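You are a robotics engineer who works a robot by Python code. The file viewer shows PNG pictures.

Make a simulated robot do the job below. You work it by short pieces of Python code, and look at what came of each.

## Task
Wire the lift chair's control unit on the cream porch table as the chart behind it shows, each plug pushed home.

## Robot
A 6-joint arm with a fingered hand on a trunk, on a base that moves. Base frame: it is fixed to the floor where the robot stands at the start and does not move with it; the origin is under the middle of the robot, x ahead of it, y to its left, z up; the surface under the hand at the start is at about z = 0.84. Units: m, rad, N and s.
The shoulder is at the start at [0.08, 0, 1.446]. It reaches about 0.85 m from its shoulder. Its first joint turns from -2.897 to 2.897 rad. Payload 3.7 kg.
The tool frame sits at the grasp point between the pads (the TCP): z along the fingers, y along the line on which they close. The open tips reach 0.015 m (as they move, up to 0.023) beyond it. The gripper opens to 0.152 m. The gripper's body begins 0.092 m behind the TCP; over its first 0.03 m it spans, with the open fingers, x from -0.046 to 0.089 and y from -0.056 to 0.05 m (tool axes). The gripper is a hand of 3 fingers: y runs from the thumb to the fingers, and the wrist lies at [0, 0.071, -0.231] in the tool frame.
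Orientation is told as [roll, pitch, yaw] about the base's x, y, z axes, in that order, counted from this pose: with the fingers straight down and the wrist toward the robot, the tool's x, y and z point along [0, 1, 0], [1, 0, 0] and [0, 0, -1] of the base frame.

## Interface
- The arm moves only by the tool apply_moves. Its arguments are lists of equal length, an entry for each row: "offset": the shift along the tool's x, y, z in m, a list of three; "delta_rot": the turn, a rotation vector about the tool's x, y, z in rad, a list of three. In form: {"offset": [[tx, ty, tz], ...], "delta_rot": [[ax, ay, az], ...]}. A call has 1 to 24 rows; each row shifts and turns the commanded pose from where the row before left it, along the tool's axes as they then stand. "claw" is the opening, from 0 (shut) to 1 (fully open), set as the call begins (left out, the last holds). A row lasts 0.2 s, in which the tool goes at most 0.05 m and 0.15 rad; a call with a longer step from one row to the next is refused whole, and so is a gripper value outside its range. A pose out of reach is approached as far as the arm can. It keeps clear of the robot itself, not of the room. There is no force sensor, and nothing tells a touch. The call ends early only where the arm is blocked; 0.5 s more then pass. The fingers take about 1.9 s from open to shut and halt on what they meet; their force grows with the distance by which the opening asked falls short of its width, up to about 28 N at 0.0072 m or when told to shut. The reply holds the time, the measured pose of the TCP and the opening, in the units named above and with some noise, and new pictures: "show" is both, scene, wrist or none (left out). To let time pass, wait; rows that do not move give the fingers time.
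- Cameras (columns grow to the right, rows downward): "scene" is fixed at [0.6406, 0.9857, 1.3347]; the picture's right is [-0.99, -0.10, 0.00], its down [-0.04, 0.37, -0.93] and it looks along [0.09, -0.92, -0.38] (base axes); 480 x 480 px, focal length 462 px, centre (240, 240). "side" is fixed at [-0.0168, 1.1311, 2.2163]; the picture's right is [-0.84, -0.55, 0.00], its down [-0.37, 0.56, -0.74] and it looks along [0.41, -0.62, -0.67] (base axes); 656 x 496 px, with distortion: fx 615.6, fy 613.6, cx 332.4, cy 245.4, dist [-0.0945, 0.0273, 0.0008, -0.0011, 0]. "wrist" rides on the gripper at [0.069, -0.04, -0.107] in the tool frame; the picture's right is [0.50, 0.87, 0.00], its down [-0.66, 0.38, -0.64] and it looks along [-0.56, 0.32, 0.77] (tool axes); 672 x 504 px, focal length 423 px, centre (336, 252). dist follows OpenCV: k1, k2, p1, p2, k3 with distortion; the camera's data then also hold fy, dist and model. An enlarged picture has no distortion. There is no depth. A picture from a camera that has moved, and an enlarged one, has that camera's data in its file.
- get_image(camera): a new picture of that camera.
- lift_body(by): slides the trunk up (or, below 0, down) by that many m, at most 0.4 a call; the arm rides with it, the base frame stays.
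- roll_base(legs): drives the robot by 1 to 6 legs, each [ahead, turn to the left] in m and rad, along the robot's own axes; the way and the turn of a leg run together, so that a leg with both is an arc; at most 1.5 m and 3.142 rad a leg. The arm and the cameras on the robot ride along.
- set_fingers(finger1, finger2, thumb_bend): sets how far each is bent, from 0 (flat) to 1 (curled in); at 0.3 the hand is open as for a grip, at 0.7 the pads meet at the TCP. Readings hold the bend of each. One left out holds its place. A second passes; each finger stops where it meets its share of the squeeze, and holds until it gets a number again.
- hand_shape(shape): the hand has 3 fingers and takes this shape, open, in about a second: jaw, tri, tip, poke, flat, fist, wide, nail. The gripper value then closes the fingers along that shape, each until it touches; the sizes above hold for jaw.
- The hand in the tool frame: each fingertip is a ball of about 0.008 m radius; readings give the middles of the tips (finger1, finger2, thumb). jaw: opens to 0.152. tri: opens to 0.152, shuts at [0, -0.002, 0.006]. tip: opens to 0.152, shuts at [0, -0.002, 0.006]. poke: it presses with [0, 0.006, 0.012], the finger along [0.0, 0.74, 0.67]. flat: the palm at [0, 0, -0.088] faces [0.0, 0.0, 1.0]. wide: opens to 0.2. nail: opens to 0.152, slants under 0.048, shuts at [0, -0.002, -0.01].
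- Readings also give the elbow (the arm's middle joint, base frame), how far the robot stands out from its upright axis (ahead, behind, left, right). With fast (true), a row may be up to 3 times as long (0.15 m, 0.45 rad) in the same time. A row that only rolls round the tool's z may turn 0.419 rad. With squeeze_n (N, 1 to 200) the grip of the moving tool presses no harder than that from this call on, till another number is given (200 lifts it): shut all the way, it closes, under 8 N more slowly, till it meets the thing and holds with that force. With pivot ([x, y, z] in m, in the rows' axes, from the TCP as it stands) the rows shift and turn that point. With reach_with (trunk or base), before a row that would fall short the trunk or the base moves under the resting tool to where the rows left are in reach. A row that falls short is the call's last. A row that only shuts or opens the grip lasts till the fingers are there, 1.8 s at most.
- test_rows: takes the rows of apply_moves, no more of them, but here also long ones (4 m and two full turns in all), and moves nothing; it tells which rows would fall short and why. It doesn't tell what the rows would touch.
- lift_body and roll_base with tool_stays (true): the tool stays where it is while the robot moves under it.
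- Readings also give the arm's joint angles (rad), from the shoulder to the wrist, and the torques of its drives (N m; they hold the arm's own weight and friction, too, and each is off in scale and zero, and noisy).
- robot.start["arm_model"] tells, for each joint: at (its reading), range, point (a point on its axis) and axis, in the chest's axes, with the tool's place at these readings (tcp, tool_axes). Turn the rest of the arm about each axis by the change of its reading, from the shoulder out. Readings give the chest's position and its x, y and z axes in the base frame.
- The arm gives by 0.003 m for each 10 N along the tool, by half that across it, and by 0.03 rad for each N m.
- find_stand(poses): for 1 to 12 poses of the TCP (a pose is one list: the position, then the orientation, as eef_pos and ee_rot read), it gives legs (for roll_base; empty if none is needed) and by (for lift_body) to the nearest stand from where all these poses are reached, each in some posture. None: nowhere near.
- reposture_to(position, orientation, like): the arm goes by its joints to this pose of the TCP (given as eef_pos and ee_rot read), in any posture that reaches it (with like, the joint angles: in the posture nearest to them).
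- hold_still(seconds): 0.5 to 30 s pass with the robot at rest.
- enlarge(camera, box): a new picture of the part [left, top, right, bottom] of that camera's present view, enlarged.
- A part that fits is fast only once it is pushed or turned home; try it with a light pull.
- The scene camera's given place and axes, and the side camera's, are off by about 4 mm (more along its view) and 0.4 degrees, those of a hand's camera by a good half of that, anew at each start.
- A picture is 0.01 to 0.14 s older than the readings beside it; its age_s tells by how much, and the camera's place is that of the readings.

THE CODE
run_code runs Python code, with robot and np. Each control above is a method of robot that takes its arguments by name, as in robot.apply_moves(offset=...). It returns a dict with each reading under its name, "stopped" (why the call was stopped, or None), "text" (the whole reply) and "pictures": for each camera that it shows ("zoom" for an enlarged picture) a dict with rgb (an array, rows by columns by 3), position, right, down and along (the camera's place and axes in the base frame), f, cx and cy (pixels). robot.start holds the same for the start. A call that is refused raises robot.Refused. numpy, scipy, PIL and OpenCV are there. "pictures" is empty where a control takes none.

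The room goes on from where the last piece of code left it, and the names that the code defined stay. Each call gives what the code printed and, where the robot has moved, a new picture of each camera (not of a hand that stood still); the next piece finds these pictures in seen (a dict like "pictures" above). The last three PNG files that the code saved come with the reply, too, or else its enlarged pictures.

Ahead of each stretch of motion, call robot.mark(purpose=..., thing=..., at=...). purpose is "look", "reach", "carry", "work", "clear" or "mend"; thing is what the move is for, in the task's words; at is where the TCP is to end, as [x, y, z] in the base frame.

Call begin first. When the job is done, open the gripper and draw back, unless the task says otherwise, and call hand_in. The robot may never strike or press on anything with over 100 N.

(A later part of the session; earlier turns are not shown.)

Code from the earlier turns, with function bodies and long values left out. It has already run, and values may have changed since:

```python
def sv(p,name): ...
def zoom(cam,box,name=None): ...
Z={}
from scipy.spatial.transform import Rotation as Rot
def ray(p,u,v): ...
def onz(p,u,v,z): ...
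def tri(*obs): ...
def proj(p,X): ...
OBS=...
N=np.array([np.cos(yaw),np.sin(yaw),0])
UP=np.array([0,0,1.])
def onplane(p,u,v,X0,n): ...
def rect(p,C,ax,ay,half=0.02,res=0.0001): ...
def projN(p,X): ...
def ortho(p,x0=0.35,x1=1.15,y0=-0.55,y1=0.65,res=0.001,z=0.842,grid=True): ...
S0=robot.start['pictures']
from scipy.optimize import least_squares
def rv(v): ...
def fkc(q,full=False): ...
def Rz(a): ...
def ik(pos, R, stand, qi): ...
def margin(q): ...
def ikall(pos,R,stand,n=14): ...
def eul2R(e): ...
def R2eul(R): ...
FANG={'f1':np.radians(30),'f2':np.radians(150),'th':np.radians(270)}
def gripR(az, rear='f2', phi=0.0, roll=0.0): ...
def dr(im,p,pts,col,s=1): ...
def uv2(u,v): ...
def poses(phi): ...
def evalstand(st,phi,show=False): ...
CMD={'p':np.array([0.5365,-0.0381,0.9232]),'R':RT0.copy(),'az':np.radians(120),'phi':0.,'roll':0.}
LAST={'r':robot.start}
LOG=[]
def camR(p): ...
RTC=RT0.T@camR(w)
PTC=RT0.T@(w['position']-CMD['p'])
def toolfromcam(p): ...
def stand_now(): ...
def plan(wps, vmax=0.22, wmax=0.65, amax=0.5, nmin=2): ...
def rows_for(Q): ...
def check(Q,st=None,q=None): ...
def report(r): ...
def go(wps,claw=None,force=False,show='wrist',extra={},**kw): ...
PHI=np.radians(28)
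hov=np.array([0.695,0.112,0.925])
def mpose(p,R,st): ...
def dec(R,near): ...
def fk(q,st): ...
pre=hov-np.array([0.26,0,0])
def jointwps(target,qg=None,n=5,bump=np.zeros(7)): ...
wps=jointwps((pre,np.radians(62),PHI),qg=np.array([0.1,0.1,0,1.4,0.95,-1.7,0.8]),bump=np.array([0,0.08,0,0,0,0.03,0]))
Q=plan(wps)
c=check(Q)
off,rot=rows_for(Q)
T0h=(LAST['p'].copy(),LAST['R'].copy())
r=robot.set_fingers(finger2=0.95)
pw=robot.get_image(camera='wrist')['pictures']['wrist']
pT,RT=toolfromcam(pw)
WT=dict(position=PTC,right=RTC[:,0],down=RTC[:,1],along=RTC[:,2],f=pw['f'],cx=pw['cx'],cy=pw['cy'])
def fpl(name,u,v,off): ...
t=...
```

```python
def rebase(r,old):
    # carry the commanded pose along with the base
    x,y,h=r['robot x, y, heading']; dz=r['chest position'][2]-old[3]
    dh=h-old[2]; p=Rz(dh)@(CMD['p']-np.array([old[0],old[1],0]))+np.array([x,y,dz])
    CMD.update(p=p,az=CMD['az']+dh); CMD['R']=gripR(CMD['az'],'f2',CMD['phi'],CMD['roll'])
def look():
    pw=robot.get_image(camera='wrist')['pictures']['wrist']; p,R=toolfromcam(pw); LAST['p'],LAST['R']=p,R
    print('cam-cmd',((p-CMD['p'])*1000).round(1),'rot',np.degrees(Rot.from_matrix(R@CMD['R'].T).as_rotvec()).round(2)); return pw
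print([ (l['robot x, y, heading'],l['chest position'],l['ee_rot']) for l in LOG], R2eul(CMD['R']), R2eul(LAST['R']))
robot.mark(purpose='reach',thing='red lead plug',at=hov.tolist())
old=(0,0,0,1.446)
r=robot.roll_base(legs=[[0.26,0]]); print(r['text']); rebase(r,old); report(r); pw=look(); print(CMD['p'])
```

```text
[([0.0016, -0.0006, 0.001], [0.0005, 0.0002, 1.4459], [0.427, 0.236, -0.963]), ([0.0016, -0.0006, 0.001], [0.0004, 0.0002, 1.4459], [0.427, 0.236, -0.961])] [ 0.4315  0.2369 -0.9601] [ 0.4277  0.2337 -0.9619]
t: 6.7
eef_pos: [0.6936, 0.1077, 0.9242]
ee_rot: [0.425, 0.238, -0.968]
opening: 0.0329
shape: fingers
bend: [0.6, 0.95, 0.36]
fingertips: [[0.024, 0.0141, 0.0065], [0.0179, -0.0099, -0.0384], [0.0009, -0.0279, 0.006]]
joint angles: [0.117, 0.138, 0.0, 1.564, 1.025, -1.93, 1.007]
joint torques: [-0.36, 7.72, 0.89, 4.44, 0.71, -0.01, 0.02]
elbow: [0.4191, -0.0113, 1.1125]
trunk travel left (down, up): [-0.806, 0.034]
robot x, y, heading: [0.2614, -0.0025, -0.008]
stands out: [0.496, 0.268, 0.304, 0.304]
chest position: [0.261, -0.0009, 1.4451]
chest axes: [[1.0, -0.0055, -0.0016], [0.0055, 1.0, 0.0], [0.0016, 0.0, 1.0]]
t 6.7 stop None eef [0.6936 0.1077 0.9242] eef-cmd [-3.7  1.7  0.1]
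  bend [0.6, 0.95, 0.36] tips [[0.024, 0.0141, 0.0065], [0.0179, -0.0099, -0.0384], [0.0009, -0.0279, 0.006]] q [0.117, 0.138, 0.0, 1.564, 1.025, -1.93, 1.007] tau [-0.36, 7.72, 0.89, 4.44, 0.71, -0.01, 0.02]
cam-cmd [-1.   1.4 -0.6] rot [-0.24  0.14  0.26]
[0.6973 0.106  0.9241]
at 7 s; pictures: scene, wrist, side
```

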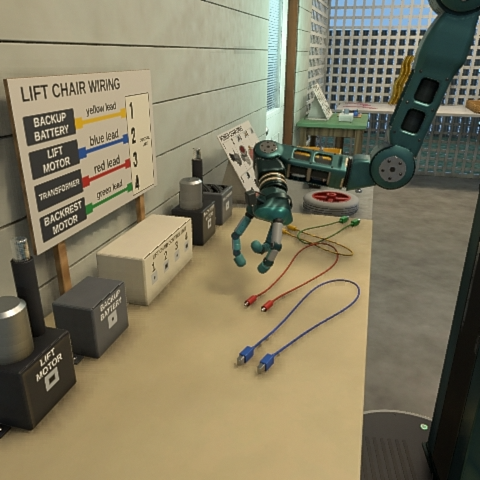

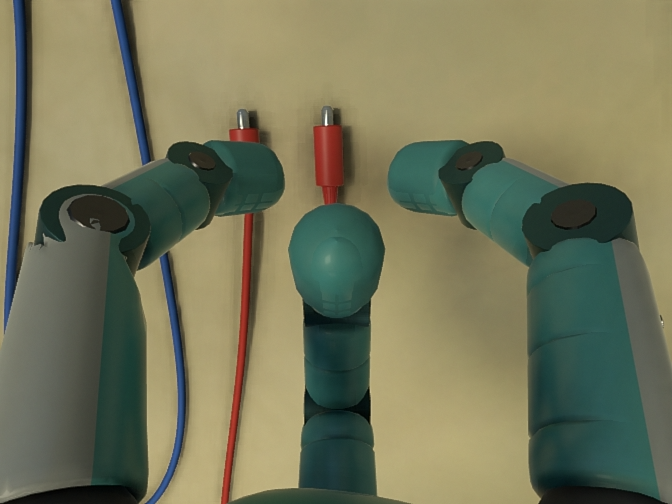

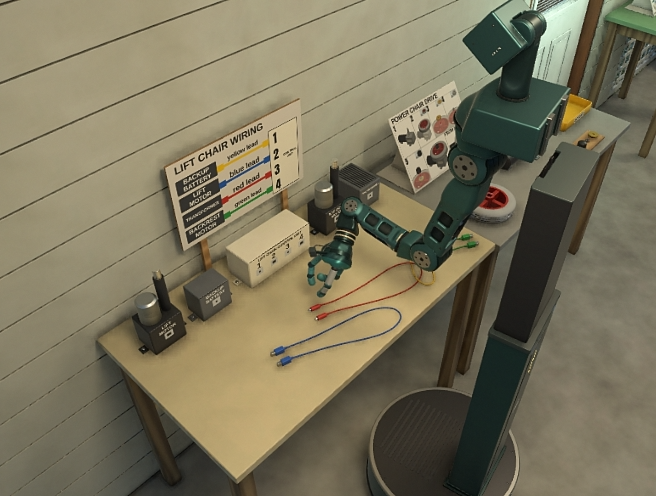

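```python
r=robot.set_fingers(finger1=0.62,thumb_bend=0.62); report(r); pw=look()
Z['w5']=zoom('wrist',[215,85,395,220],'a.png')
Z['h2c']=zoom('scene',[215,220,305,320],'b.png')
Z['h2s']=zoom('side',[290,255,370,325],'c.png')
```

```text
t 7.5 stop None eef [0.6939 0.1082 0.9254] eef-cmd [-3.4  2.2  1.3]
  bend [0.62, 0.95, 0.63] tips [[0.0211, 0.0125, 0.0061], [0.0179, -0.0099, -0.0384], [-0.0001, -0.0154, -0.0002]] q [0.117, 0.14, 0.0, 1.564, 1.025, -1.932, 1.007] tau [-0.76, 7.34, 1.07, 4.54, 0.71, 0.05, -0.02]
cam-cmd [-1.8  1.7  1.1] rot [-0.24 -0.08  0.12]
at 8 s; pictures: scene, wrist, side, a.png, b.png, c.png
```

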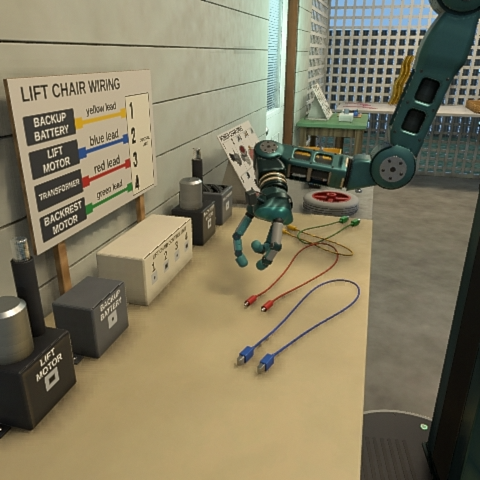

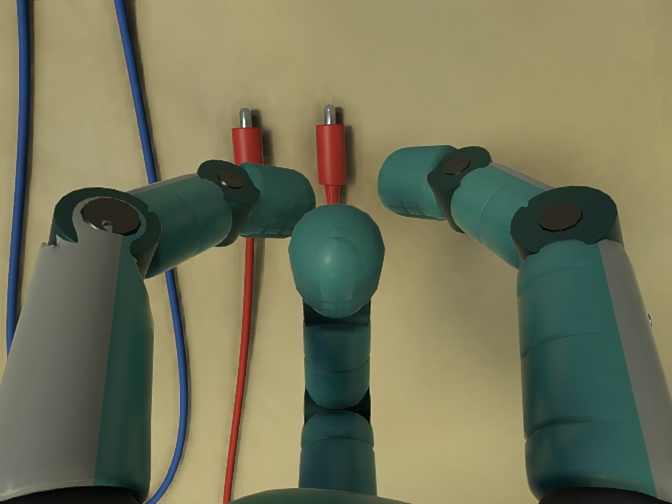

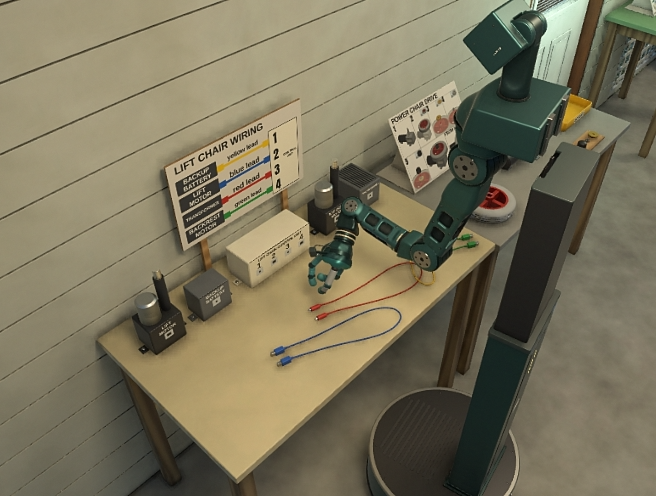

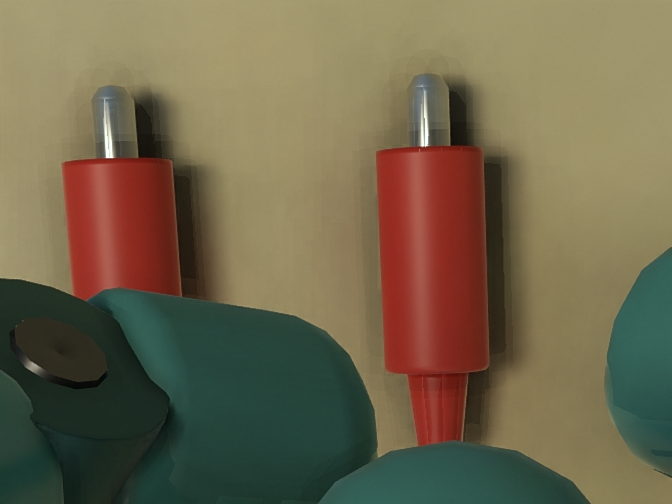

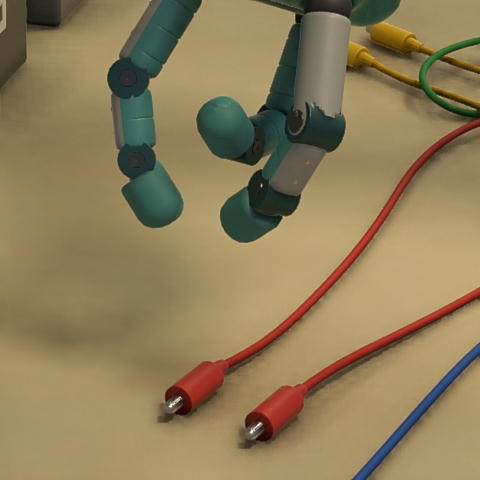

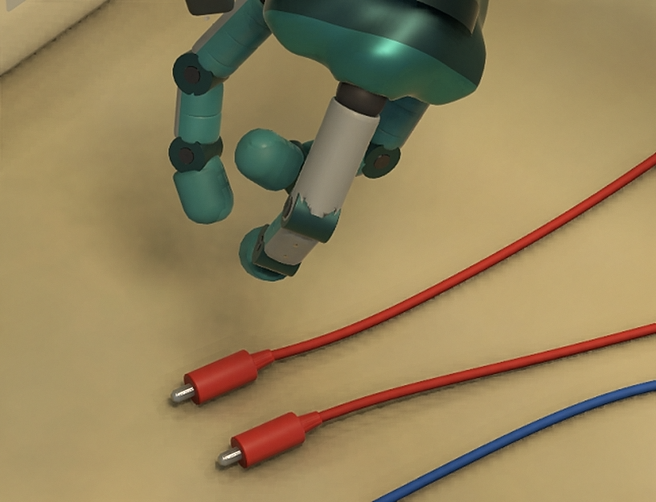

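```python
r=robot.set_fingers(thumb_bend=0.57); report(r); pw=look()
print(r['text'])
```

```text
t 8.4 stop None eef [0.6942 0.1082 0.9253] eef-cmd [-3.1  2.2  1.2]
  bend [0.62, 0.95, 0.57] tips [[0.0211, 0.0125, 0.0061], [0.0179, -0.0099, -0.0384], [0.0003, -0.0275, 0.0015]] q [0.117, 0.138, 0.0, 1.564, 1.025, -1.932, 1.007] tau [-0.33, 7.16, 1.19, 4.71, 0.64, -0.04, 0.01]
cam-cmd [-1.6  1.7  0.9] rot [-0.24 -0.06  0.12]
t: 8.4
eef_pos: [0.6942, 0.1082, 0.9253]
ee_rot: [0.427, 0.235, -0.966]
opening: 0.0293
shape: fingers
bend: [0.62, 0.95, 0.57]
fingertips: [[0.0211, 0.0125, 0.0061], [0.0179, -0.0099, -0.0384], [0.0003, -0.0275, 0.0015]]
joint angles: [0.117, 0.138, 0.0, 1.564, 1.025, -1.932, 1.007]
joint torques: [-0.33, 7.16, 1.19, 4.71, 0.64, -0.04, 0.01]
elbow: [0.4191, -0.0113, 1.1125]
trunk travel left (down, up): [-0.806, 0.034]
robot x, y, heading: [0.2614, -0.0025, -0.008]
stands out: [0.492, 0.268, 0.304, 0.304]
chest position: [0.2595, -0.0016, 1.4463]
chest axes: [[1.0, -0.0055, -0.0001], [0.0055, 1.0, 0.0], [0.0001, 0.0, 1.0]]
at 8 s; pictures: scene, wrist, side
```

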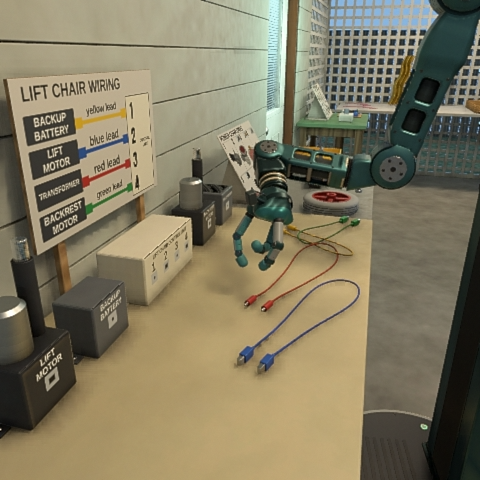

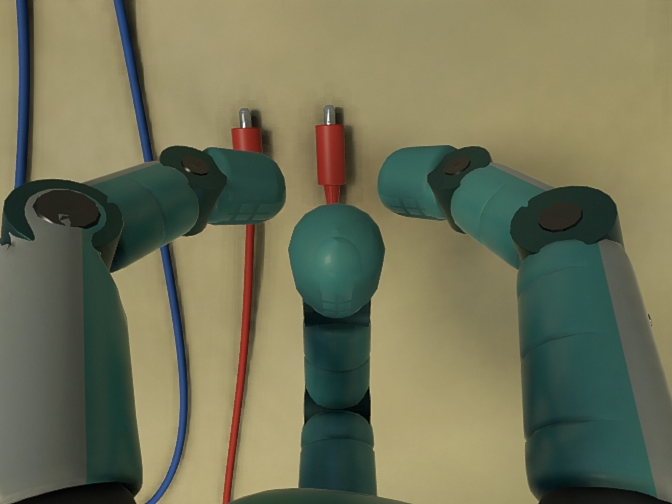

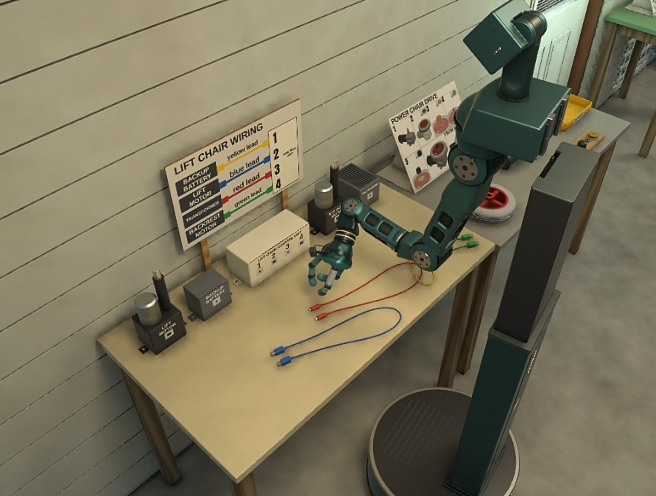

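```python
def camid(p):
    if np.allclose(p['position'],S0['scene']['position'],atol=1e-4): return 'scene'
    if np.allclose(p['position'],S0['side']['position'],atol=1e-4): return 'side'
    return 'wrist'
def adj(p,d):
    q=dict(p); R=camR(p); q['position']=p['position']+R@d[:3]; R2=R@rv(d[3:]); q['right'],q['down'],q['along']=R2.T; return q
def full(p):
    q=dict(p); q.update(f=423.2,cx=336.,cy=252.); return q
w44=full(Z['w4']); w75=full(Z['w5'])
BO={k:list(v) for k,v in OBS.items() if k in ('s1','s2','s3','s4','lm','bb','bm','tr','b1_tfr','b2_tfr','b1_tbr','b2_tbr','bb_tL','cu_tL')}
BO.update({
 'r1tip':[(Z['w5'],428,75),(Z['r_c'],84,244),(Z['r_s'],151,260)],
 'r2tip':[(Z['w5'],112,87),(Z['r_c'],286,309),(Z['r_s'],251,393)],
 'ya_rel':[(Z['w1'],467,400),(Z['y_c'],154,221),(Z['t_s'],117,151)],
 'yb_rel':[(Z['w1'],382,408),(Z['y_c'],246,192),(Z['t_s'],186,140)],
 'k1a':[(w75,560,215),(Z['h2c'],127,78),(Z['h2s'],191,75)],
 'k2a':[(w75,457,166),(Z['h2c'],136,161),(Z['h2s'],188,157)],
 'k3a':[(w75,112,215),(Z['h2c'],298,121)],
 'k1b':[(w44,573,213),(Z['h1c'],90,248)],
 'k2b':[(w44,469,159),(Z['h1c'],96,333)],
 'k3b':[(w44,85,210),(Z['h1c'],309,294)],
})
def bundle(BO,verbose=True):
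    names=list(BO); views=[]
    for k in names:
        for p,u,v in BO[k]:
            if camid(p)=='wrist' and not any(np.allclose(p['position'],x,atol=1e-6) for x in views): views.append(p['position'])
    vi=lambda p:[i for i,x in enumerate(views) if np.allclose(p['position'],x,atol=1e-6)][0]
    X0=np.array([tri(*BO[k])[0] for k in names]); nv=len(views); nc=18+6*nv
    socks=[names.index(k) for k in ('s1','s2','s3','s4','lm','bb','bm','tr')]
    def res(x):
        X=x[nc:].reshape(-1,3); out=[]
        for i,k in enumerate(names):
            for p,u,v in BO[k]:
                c=camid(p); d=x[0:6] if c=='scene' else x[6:12] if c=='side' else x[12:18]+x[18+6*vi(p):24+6*vi(p)]
                q=adj(p,d); dist=np.linalg.norm(X[i]-q['position'])
                sg=(0.0002 if i in socks else 0.0005)*p['f']/dist
                out+=list((proj(q,X[i])-[u,v])/sg)
        sg=np.r_[[.004,.004,.008],[.007]*3]; out+=list(x[0:6]/sg)+list(x[6:12]/sg)+list(x[12:18]/np.r_[[.0015]*3,[.004]*3])
        for j in range(nv): out+=list(x[18+6*j:24+6*j]/np.r_[[.0007]*3,[.002]*3])
        q=adj(WT,x[12:18]); out+=list(((proj(q,[0.0238,0.01375,0.006])+proj(q,[0,-0.0275,0.006]))/2-[336.5,178])/1.5)
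        z=X[socks,2]; out+=list((z-z.mean())/0.0002)
        return np.array(out)
    s=least_squares(res,np.r_[np.zeros(nc),X0.ravel()],x_scale=0.002,loss='soft_l1')
    X=dict(zip(names,s.x[nc:].reshape(-1,3)))
    if verbose:
        print('rms',np.sqrt(np.mean(s.fun**2))); print(s.x[:nc].reshape(-1,6))
        for k in names: print(k,X[k])
    return X,dict(scene=s.x[:6],side=s.x[6:12],wrist=s.x[12:18])
PB,DC=bundle(BO)
def A(p): return adj(p,DC[camid(p)])
z=PB['r1tip'][2]
for nm,uv in [('fl',(376,152)),('fr',(483,148)),('rl',(385,370)),('rr',(489,367)),('tip',(428,73)),('pl',(408,120)),('pr',(449,120))]: print(nm,onz(A(Z['w5']),*uv,z))
```

```text
rms 0.4035735242169534
[[ 0.0005  0.0047  0.006   0.0007  0.0012 -0.0037]
 [-0.0001 -0.0012 -0.0004  0.0025  0.0011  0.005 ]
 [ 0.0002  0.0001 -0.0002 -0.0003 -0.0002 -0.0012]
 [ 0.0001  0.0001 -0.0002  0.0001 -0.0002  0.    ]
 [ 0.0001  0.0001 -0.     -0.0003  0.0002 -0.0003]
 [-0.0002 -0.      0.0001  0.     -0.0001  0.    ]]
s1 [0.9079 0.1294 0.8879]
s2 [0.8976 0.0703 0.8879]
s3 [0.8871 0.0111 0.8879]
s4 [ 0.8766 -0.0483  0.8878]
lm [0.9667 0.4651 0.8879]
bb [0.9373 0.2973 0.8879]
bm [ 0.8473 -0.216   0.8878]
tr [ 0.8179 -0.3837  0.8879]
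bb_tL [0.9491 0.3481 0.9353]
cu_tL [0.9161 0.1647 0.9458]
b1_tfr [0.6964 0.3335 0.8545]
b1_tbr [0.6848 0.3092 0.854 ]
b2_tfr [0.6605 0.3513 0.8546]
b2_tbr [0.6486 0.3275 0.8545]
r1tip [0.7144 0.1496 0.8447]
r2tip [0.6783 0.1674 0.8448]
ya_rel [ 0.629  -0.2759  0.8466]
yb_rel [ 0.6007 -0.3075  0.8439]
k1a [0.7377 0.0963 0.9762]
k2a [0.7322 0.1089 0.9429]
k3a [0.6627 0.1368 0.9765]
k1b [0.4802 0.1002 0.9777]
k2b [0.4761 0.1135 0.9447]
k3b [0.4009 0.1431 0.9789]
fl [0.704  0.1444 0.8447]
fr [0.7164 0.1383 0.8447]
rl [0.6917 0.1195 0.8447]
rr [0.704  0.1133 0.8447]
tip [0.7145 0.1497 0.8447]
pl [0.7096 0.1459 0.8447]
pr [0.7142 0.1434 0.8447]
at 8 s; pictures: none, as the robot has not moved
```

```python
ZT=0.8378
def mkG(f1,th,phi):
    f1=np.array(f1);th=np.array(th); g=(f1+th)/2; l=(th-f1)/np.linalg.norm(th-f1); up=np.array([0,0,-1.]); up-=l*(up@l); up/=np.linalg.norm(up); a=np.cross(l,up)
    a2=a*np.cos(phi)-up*np.sin(phi); return g,np.c_[a2,l,np.cross(a2,l)]
GT,TG=mkG([0.0149,0.0086,0.006],[0,-0.0172,0.0002],PHI)
def WG(az,pitch=0,roll=0): return Rz(az)@rv([0,-pitch,0])@rv([roll,0,0])
def gpose(G,az,pitch=0,roll=0,corr=True):
    R=WG(az,pitch,roll)@TG.T; p=np.array(G)-R@GT
    if corr:
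        dR=LAST['R']@CMD['R'].T; dG=(LAST['p']+LAST['R']@GT)-(CMD['p']+CMD['R']@GT)
        R=dR.T@R; p=np.array(G)-dG-R@GT
    return (p,)+dec(R,az)
def Gnow(): return LAST['p']+LAST['R']@GT, LAST['R']@TG
def dirv(az): return np.array([np.cos(az),np.sin(az),0])
azr=np.radians(63.8); front=np.array([0.7102,0.1414,0]); G=front-0.018*dirv(azr); G[2]=ZT+0.0095
t=gpose(G+0.018*UP,azr); print(t[0],np.degrees(t[1:]),check(plan([t])))
robot.mark(purpose='reach',thing='red lead plug',at=gpose(G,azr)[0].tolist())
r=go([t],vmax=0.1,wmax=0.4); print(Gnow())
Z['w6']=zoom('wrist',[200,40,470,243],'a.png')
Z['h3c']=zoom('scene',[220,260,290,330],'b.png')
```

```text
[0.6993 0.1158 0.8631] [58.4208 28.6161 -9.5347] {'n': 4, 'margin': 0.114, 'err': 0.0, 'jump': 0.12, 'q': array([ 0.05,  0.05,  1.46,  0.92, -1.63,  0.78])}
t 9.9 stop None eef [0.6953 0.1181 0.8638] cam-cmd [-2.6  2.9  2.8] mm rot [-0.43  0.19  0.16] deg eef-cmd [-4.   2.3  0.7]
  bend [0.62, 0.95, 0.57] tips [[0.0211, 0.0125, 0.0061], [0.0179, -0.0099, -0.0384], [0.0003, -0.0275, 0.0015]] q [0.047, 0.04, 0.0, 1.478, 0.909, -1.639, 0.792] tau [-0.25, 6.01, 1.32, 5.65, 0.7, -0.03, -0.05]
(array([0.7012, 0.1265, 0.8672]), array([[ 0.4409, -0.8976,  0.0044],
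       [ 0.8976,  0.4409,  0.0033],
       [-0.0049,  0.0025,  1.    ]]))
at 10 s; pictures: scene, wrist, side, a.png, b.png
```

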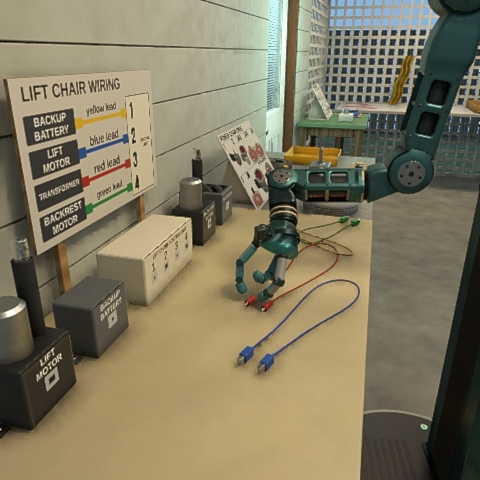

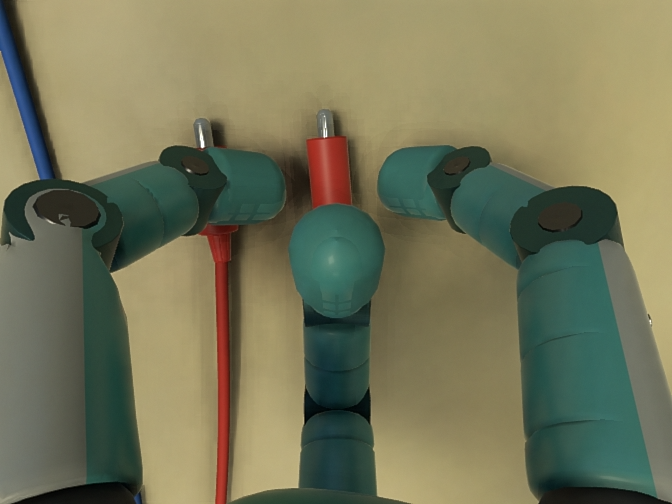

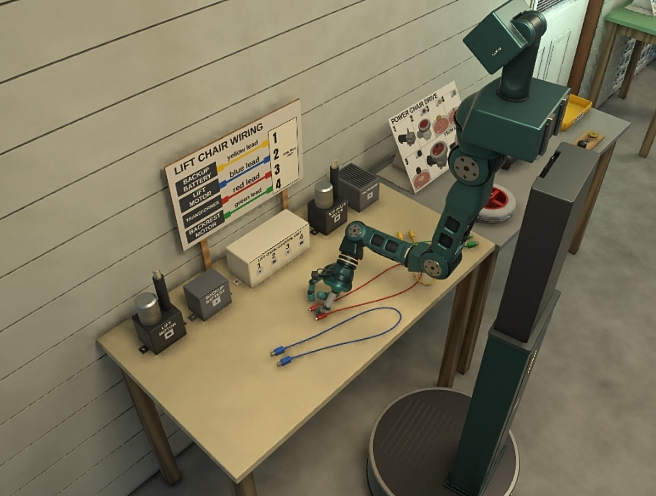

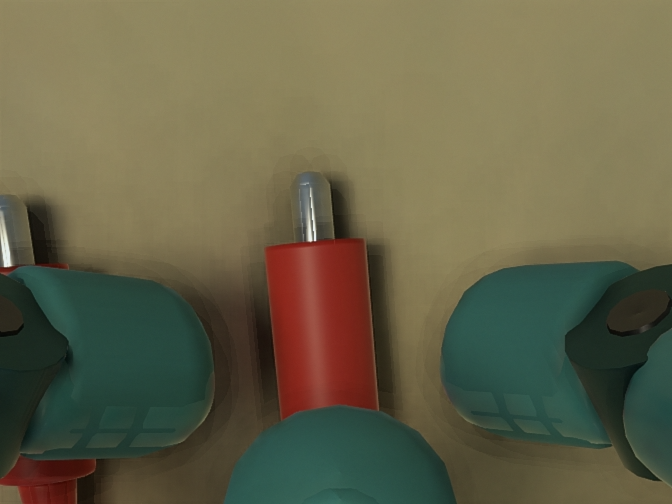

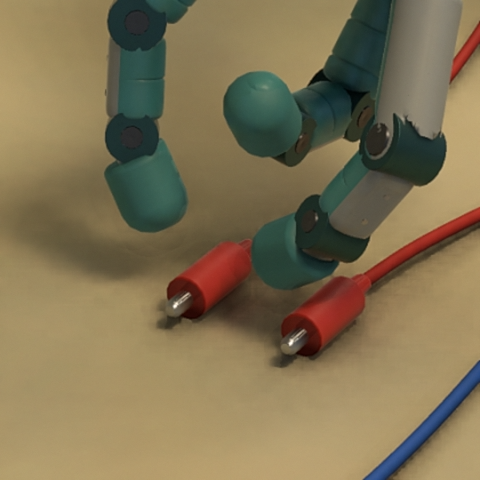

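```python
w6=A(Z['w6']); look()
X,e=tri((w6,310,173),(A(Z['w5']),428,73),(A(Z['h3c']),175,309)); print('tip',X,e)
za=ZT+0.007
fl,fr=onz(w6,265,249,za),onz(w6,366,241,za); rl,rr=onz(w6,281,415,za),onz(w6,378,408,za); front=(fl+fr)/2; d=front-(rl+rr)/2
print(front,np.linalg.norm(fl-fr),np.degrees(np.arctan2(d[1],d[0])),Gnow()[0])
azr=np.arctan2(d[1],d[0])*0.5+np.radians(63.8)*0.5
G=front-0.018*dirv(azr); G[2]=ZT+0.0095
r=robot.set_fingers(thumb_bend=0.60); report(r)
r=go([gpose(G,azr)],vmax=0.04); print(G,Gnow()[0])
Z['w7']=zoom('wrist',[200,40,470,243],'a.png')
Z['h4c']=zoom('scene',[220,260,290,330],'b.png')
```

```text
cam-cmd [-2.6  2.9  2.8] rot [-0.43  0.19  0.16]
tip [0.7142 0.1501 0.846 ] [0.0011880837972487414, 0.0006437481783624206, 0.001248650211199719]
[0.7112 0.1422 0.8448] 0.014338789780324452 63.41386019868645 [0.7012 0.1265 0.8672]
t 10.7 stop None eef [0.6954 0.118  0.8641] eef-cmd [-3.9  2.2  1. ]
  bend [0.62, 0.95, 0.61] tips [[0.0211, 0.0125, 0.0061], [0.0179, -0.0099, -0.0384], [-0.0002, -0.021, 0.0007]] q [0.047, 0.04, 0.0, 1.478, 0.909, -1.639, 0.794] tau [-0.63, 6.42, 0.91, 4.39, 0.65, 0.05, -0.02]
t 11.8 stop None eef [0.6977 0.1173 0.8473] cam-cmd [-1.2  2.8  4.6] mm rot [ 0.38 -0.4   0.4 ] deg eef-cmd [-3.5  2.   4.1]
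  bend [0.62, 0.95, 0.6] tips [[0.0211, 0.0125, 0.0061], [0.0179, -0.0099, -0.0384], [0.0002, -0.0193, -0.0025]] q [0.058, 0.061, 0.0, 1.375, 0.922, -1.593, 0.714] tau [-0.3, 5.67, 1.2, 3.13, -0.22, 0.15, 0.21]
[0.7032 0.1261 0.8473] [0.7045 0.1259 0.8493]
at 12 s; pictures: scene, wrist, side, a.png, b.png
```

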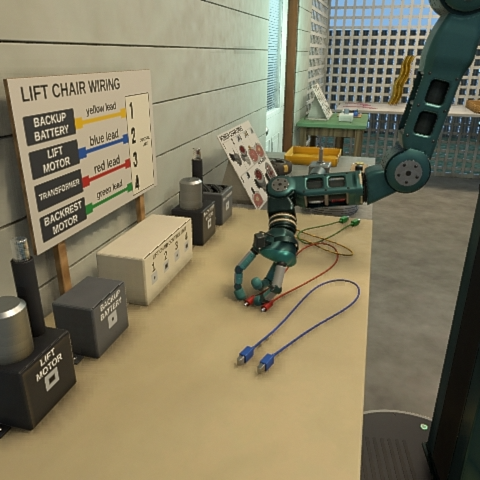

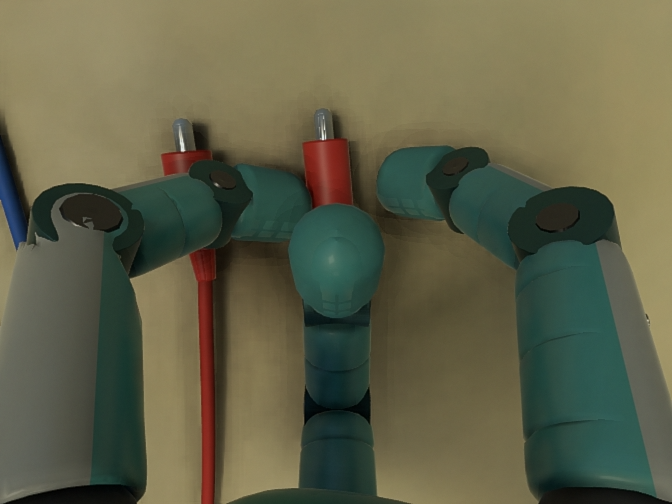

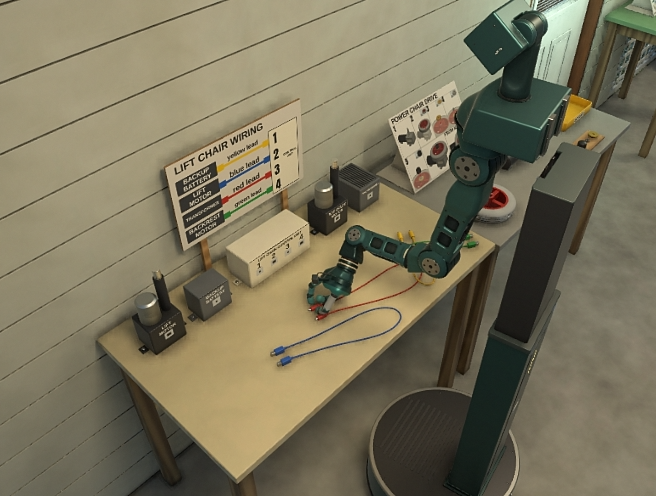

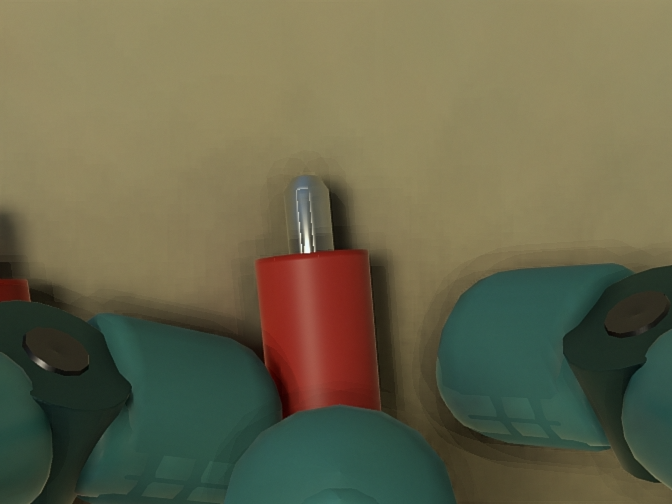

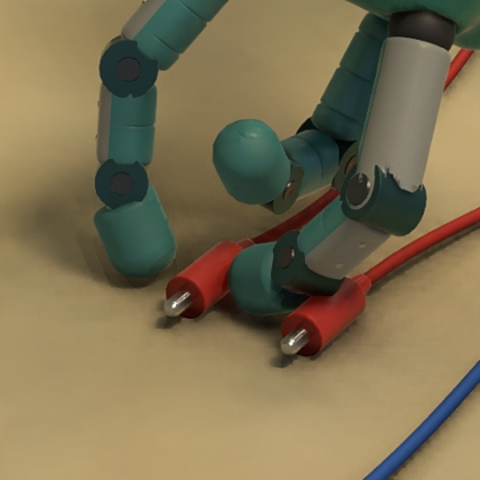

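```python
r=LAST['r']
for t in r['fingertips']: print(LAST['p']+LAST['R']@np.array(t), np.array(r['eef_pos'])+eul2R(r['ee_rot'])@np.array(t))
for l in LOG:
    cp=np.array(l['chest position']); Rc=np.array(l['chest axes']).T; p,R=fkc(np.array(l['joint angles'])); print((cp+Rc@p-np.array(l['eef_pos']))*1000, np.degrees(Rot.from_matrix(Rc@R@eul2R(l['ee_rot']).T).as_rotvec()).round(2))
zoom('scene',[235,280,280,325],'a.png'); zoom('side',[300,285,350,325],'b.png'); zoom('wrist',[140,100,340,290],'c.png');
```

```text
[0.7249 0.1186 0.852 ] [0.7226 0.1178 0.8514]
[0.6934 0.1209 0.8907] [0.6913 0.12   0.8903]
[0.6889 0.1335 0.8518] [0.6866 0.1327 0.8515]
[0.279  0.1845 0.9326] [ 0.02 -0.07 -0.03]
[0.1877 0.1031 1.0383] [-0.02 -0.1   0.01]
[ 1.5827 -0.1641 -1.1083] [-0.03 -0.12 -0.03]
[-0.3583 -0.8459  0.0688] [ 0.03 -0.09 -0.01]
[-0.19   -1.3619 -0.3835] [ 0.04  0.05 -0.02]
[-0.5643 -1.5093 -0.1268] [-0.03 -0.14  0.05]
[-0.9196 -1.4468 -0.5181] [-0.07 -0.   -0.06]
[-1.1658  0.1311 -0.3091] [-0.1   0.06 -0.03]
at 12 s; pictures: a.png, b.png, c.png
```

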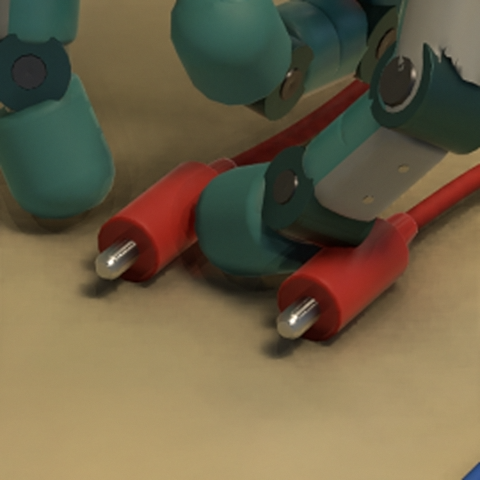

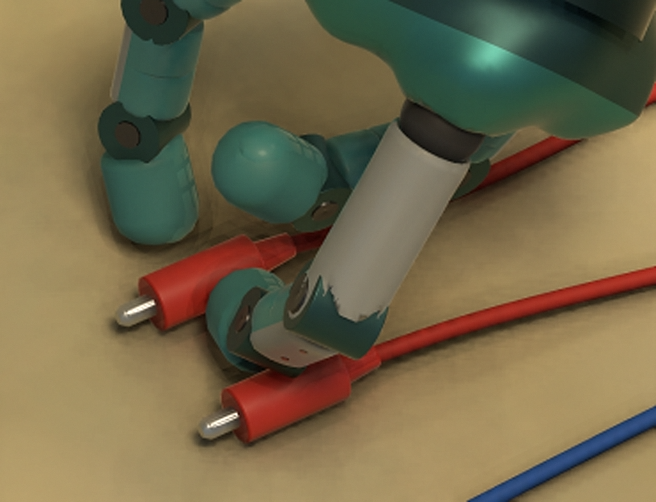

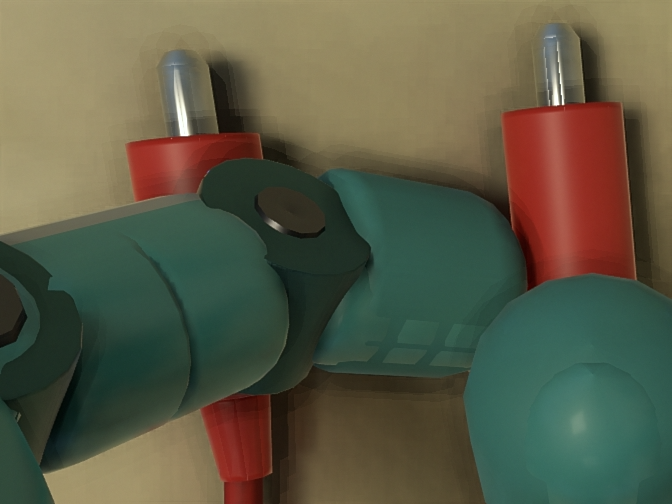

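```python
rr,zz=fpl('th',140+292/672*200,100+211/504*150+ (190-150)/2*0+0,0.0085)
pz=zoom('wrist',[150,120,330,255],'a.png')
print({k:v for k,v in pz.items() if k!='rgb'})
rr,zz=fpl('th',225,180,0.0085); print(rr,zz)
k2=LAST['p']+LAST['R']@np.array([0,-rr,zz]); print('k2',k2)
n0=np.array([0.6783,0.1674,0.8448]); d=k2-n0; d-=dirv(azr)*(d@dirv(azr)); print('k2 to neighbour axis',d,np.linalg.norm(d))
w7=A(Z['w7'])
print(tri((w7,307,176),(A(Z['h4c']),174,309)), tri((A(full(Z['w7'])),183,120),(A(Z['h4c']),291,347)))
# depth from the spacing of the two tips
for nm,p,a,b in [('w5',A(Z['w5']),(428,73),(112,85)),('w6',A(full(Z['w6'])),(324.5,110),(201.5,118)),('w7',A(full(Z['w7'])),(323.3,109.5),(182.3,119))]:
    print(nm,[round(np.linalg.norm(onz(p,*a,z)-onz(p,*b,z))*1000,2) for z in (0.843,0.845,0.847,0.849)])
print([round(np.linalg.norm(onz(A(Z['r_s']),151,260,z)-onz(A(Z['r_s']),251,393,z))*1000,2) for z in (0.845,)])
```

```text
{'position': array([0.6889, 0.1456, 0.9769]), 'right': array([ 0.8406, -0.5141,  0.1702]), 'down': array([-0.5398, -0.8216,  0.1835]), 'along': array([ 0.0455, -0.2461, -0.9682]), 'f': 1580.0, 'cx': 694.4, 'cy': 492.8, 'age_s': 0.024}
0.0367 -0.0153
k2 [0.6745 0.1437 0.8644]
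k2 to neighbour axis [ 0.0064 -0.0032  0.0196] 0.0208273367108881
(array([0.7145, 0.1497, 0.8458]), [0.0011680312315087507, 0.0011680312315086147]) (array([0.6783, 0.1678, 0.8453]), [0.0013085328306481233, 0.0013085328306481128])
w5 [np.float64(40.67), np.float64(40.29), np.float64(39.91), np.float64(39.53)]
w6 [np.float64(41.45), np.float64(40.91), np.float64(40.36), np.float64(39.82)]
w7 [np.float64(41.32), np.float64(40.7), np.float64(40.08), np.float64(39.45)]
[np.float64(40.07)]
at 12 s; pictures: a.png
```

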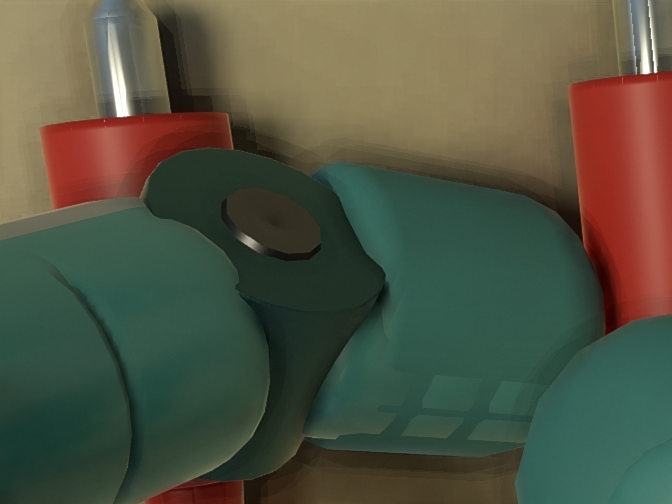

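```python
ZT=0.840
def shift(d,**kw): return go([(CMD['p']+np.array(d),CMD['az'],CMD['phi'],CMD['roll'])],**kw)
r=shift([0,0,0.002],vmax=0.03,nmin=1)
r=robot.set_fingers(finger1=0.72,thumb_bend=0.70); report(r); look(); print(Gnow()[0])
Z['w8']=zoom('wrist',[200,40,470,243],'a.png')
zoom('scene',[235,280,280,325],'b.png');
```

```text
t 13.0 stop None eef [0.699  0.1169 0.8458] cam-cmd [-0.4  2.4  2.5] mm rot [ 0.04 -0.29  0.33] deg eef-cmd [-2.2  1.6  0.6]
  bend [0.62, 0.95, 0.6] tips [[0.02, 0.0122, 0.0052], [0.0179, -0.0099, -0.0384], [0.001, -0.0176, -0.0028]] q [0.054, 0.059, 0.0, 1.381, 0.916, -1.592, 0.719] tau [-0.38, 6.25, 0.96, 4.19, 0.43, -0.12, 0.08]
t 14.1 stop None eef [0.6974 0.117  0.8521] eef-cmd [-3.8  1.7  6.9]
  bend [0.64, 0.95, 0.68] tips [[0.0143, 0.0081, 0.0107], [0.0179, -0.0099, -0.0384], [-0.0003, -0.0123, 0.0031]] q [0.059, 0.058, 0.0, 1.398, 0.923, -1.607, 0.726] tau [0.2, 3.31, 1.14, 0.55, -1.16, 0.48, 0.53]
cam-cmd [-3.   1.1  7.5] rot [ 0.42 -0.29  0.59]
[0.7027 0.1243 0.8541]
at 14 s; pictures: scene, wrist, side, a.png, b.png
```

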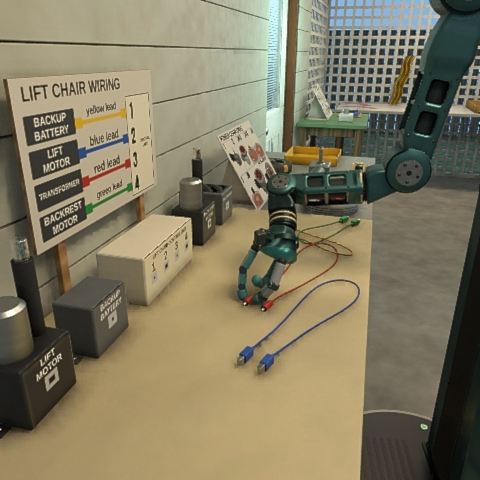

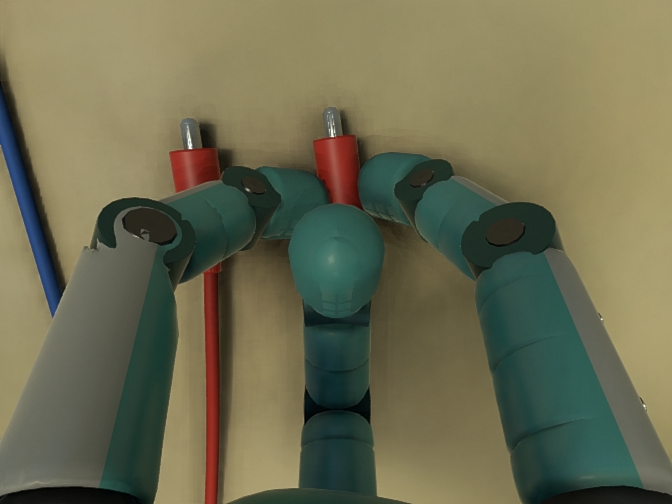

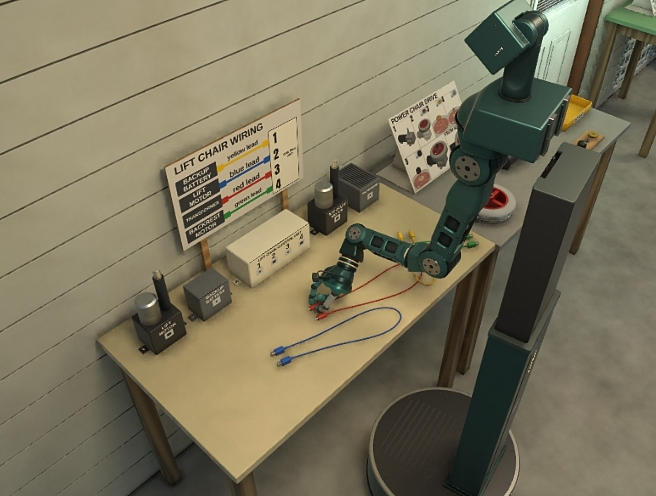

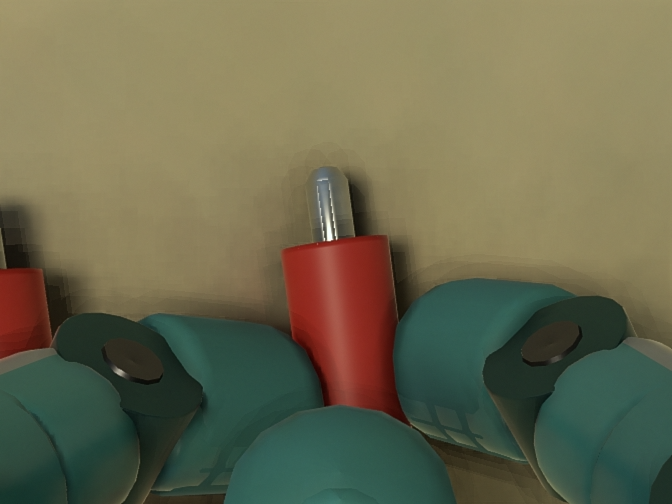

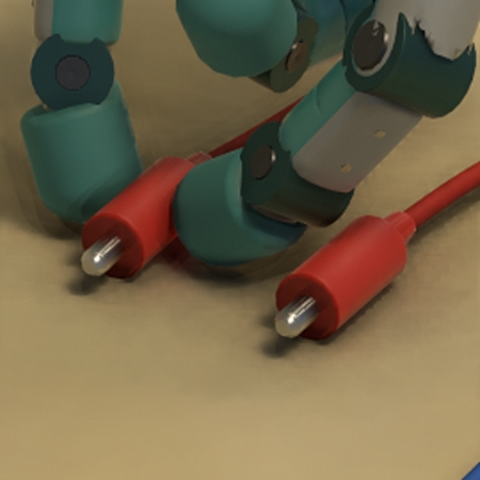

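```python
robot.mark(purpose='carry',thing='red lead plug',at=(PB['s3']-0.035*N).tolist())
r=shift([0,0,0.045],vmax=0.05); print(Gnow()[0])
Z['w9']=zoom('wrist',[200,40,470,243],'a.png')
Z['h5c']=zoom('scene',[228,255,278,305],'b.png'); Z['h5s']=zoom('side',[295,275,345,315],'c.png');
```

```text
t 15.7 stop None eef [0.6988 0.1172 0.8903] cam-cmd [-2.9  2.8  1. ] mm rot [-0.06  0.05  0.32] deg eef-cmd [-2.4  1.9  0.1]
  bend [0.64, 0.95, 0.68] tips [[0.0143, 0.0081, 0.0107], [0.0179, -0.0099, -0.0384], [0.0007, -0.0115, 0.0036]] q [0.054, 0.035, 0.0, 1.583, 0.927, -1.7, 0.862] tau [0.26, 6.27, 1.25, 4.51, 0.68, 0.04, -0.03]
[0.7029 0.1259 0.8926]
at 16 s; pictures: scene, wrist, side, a.png, b.png, c.png
```

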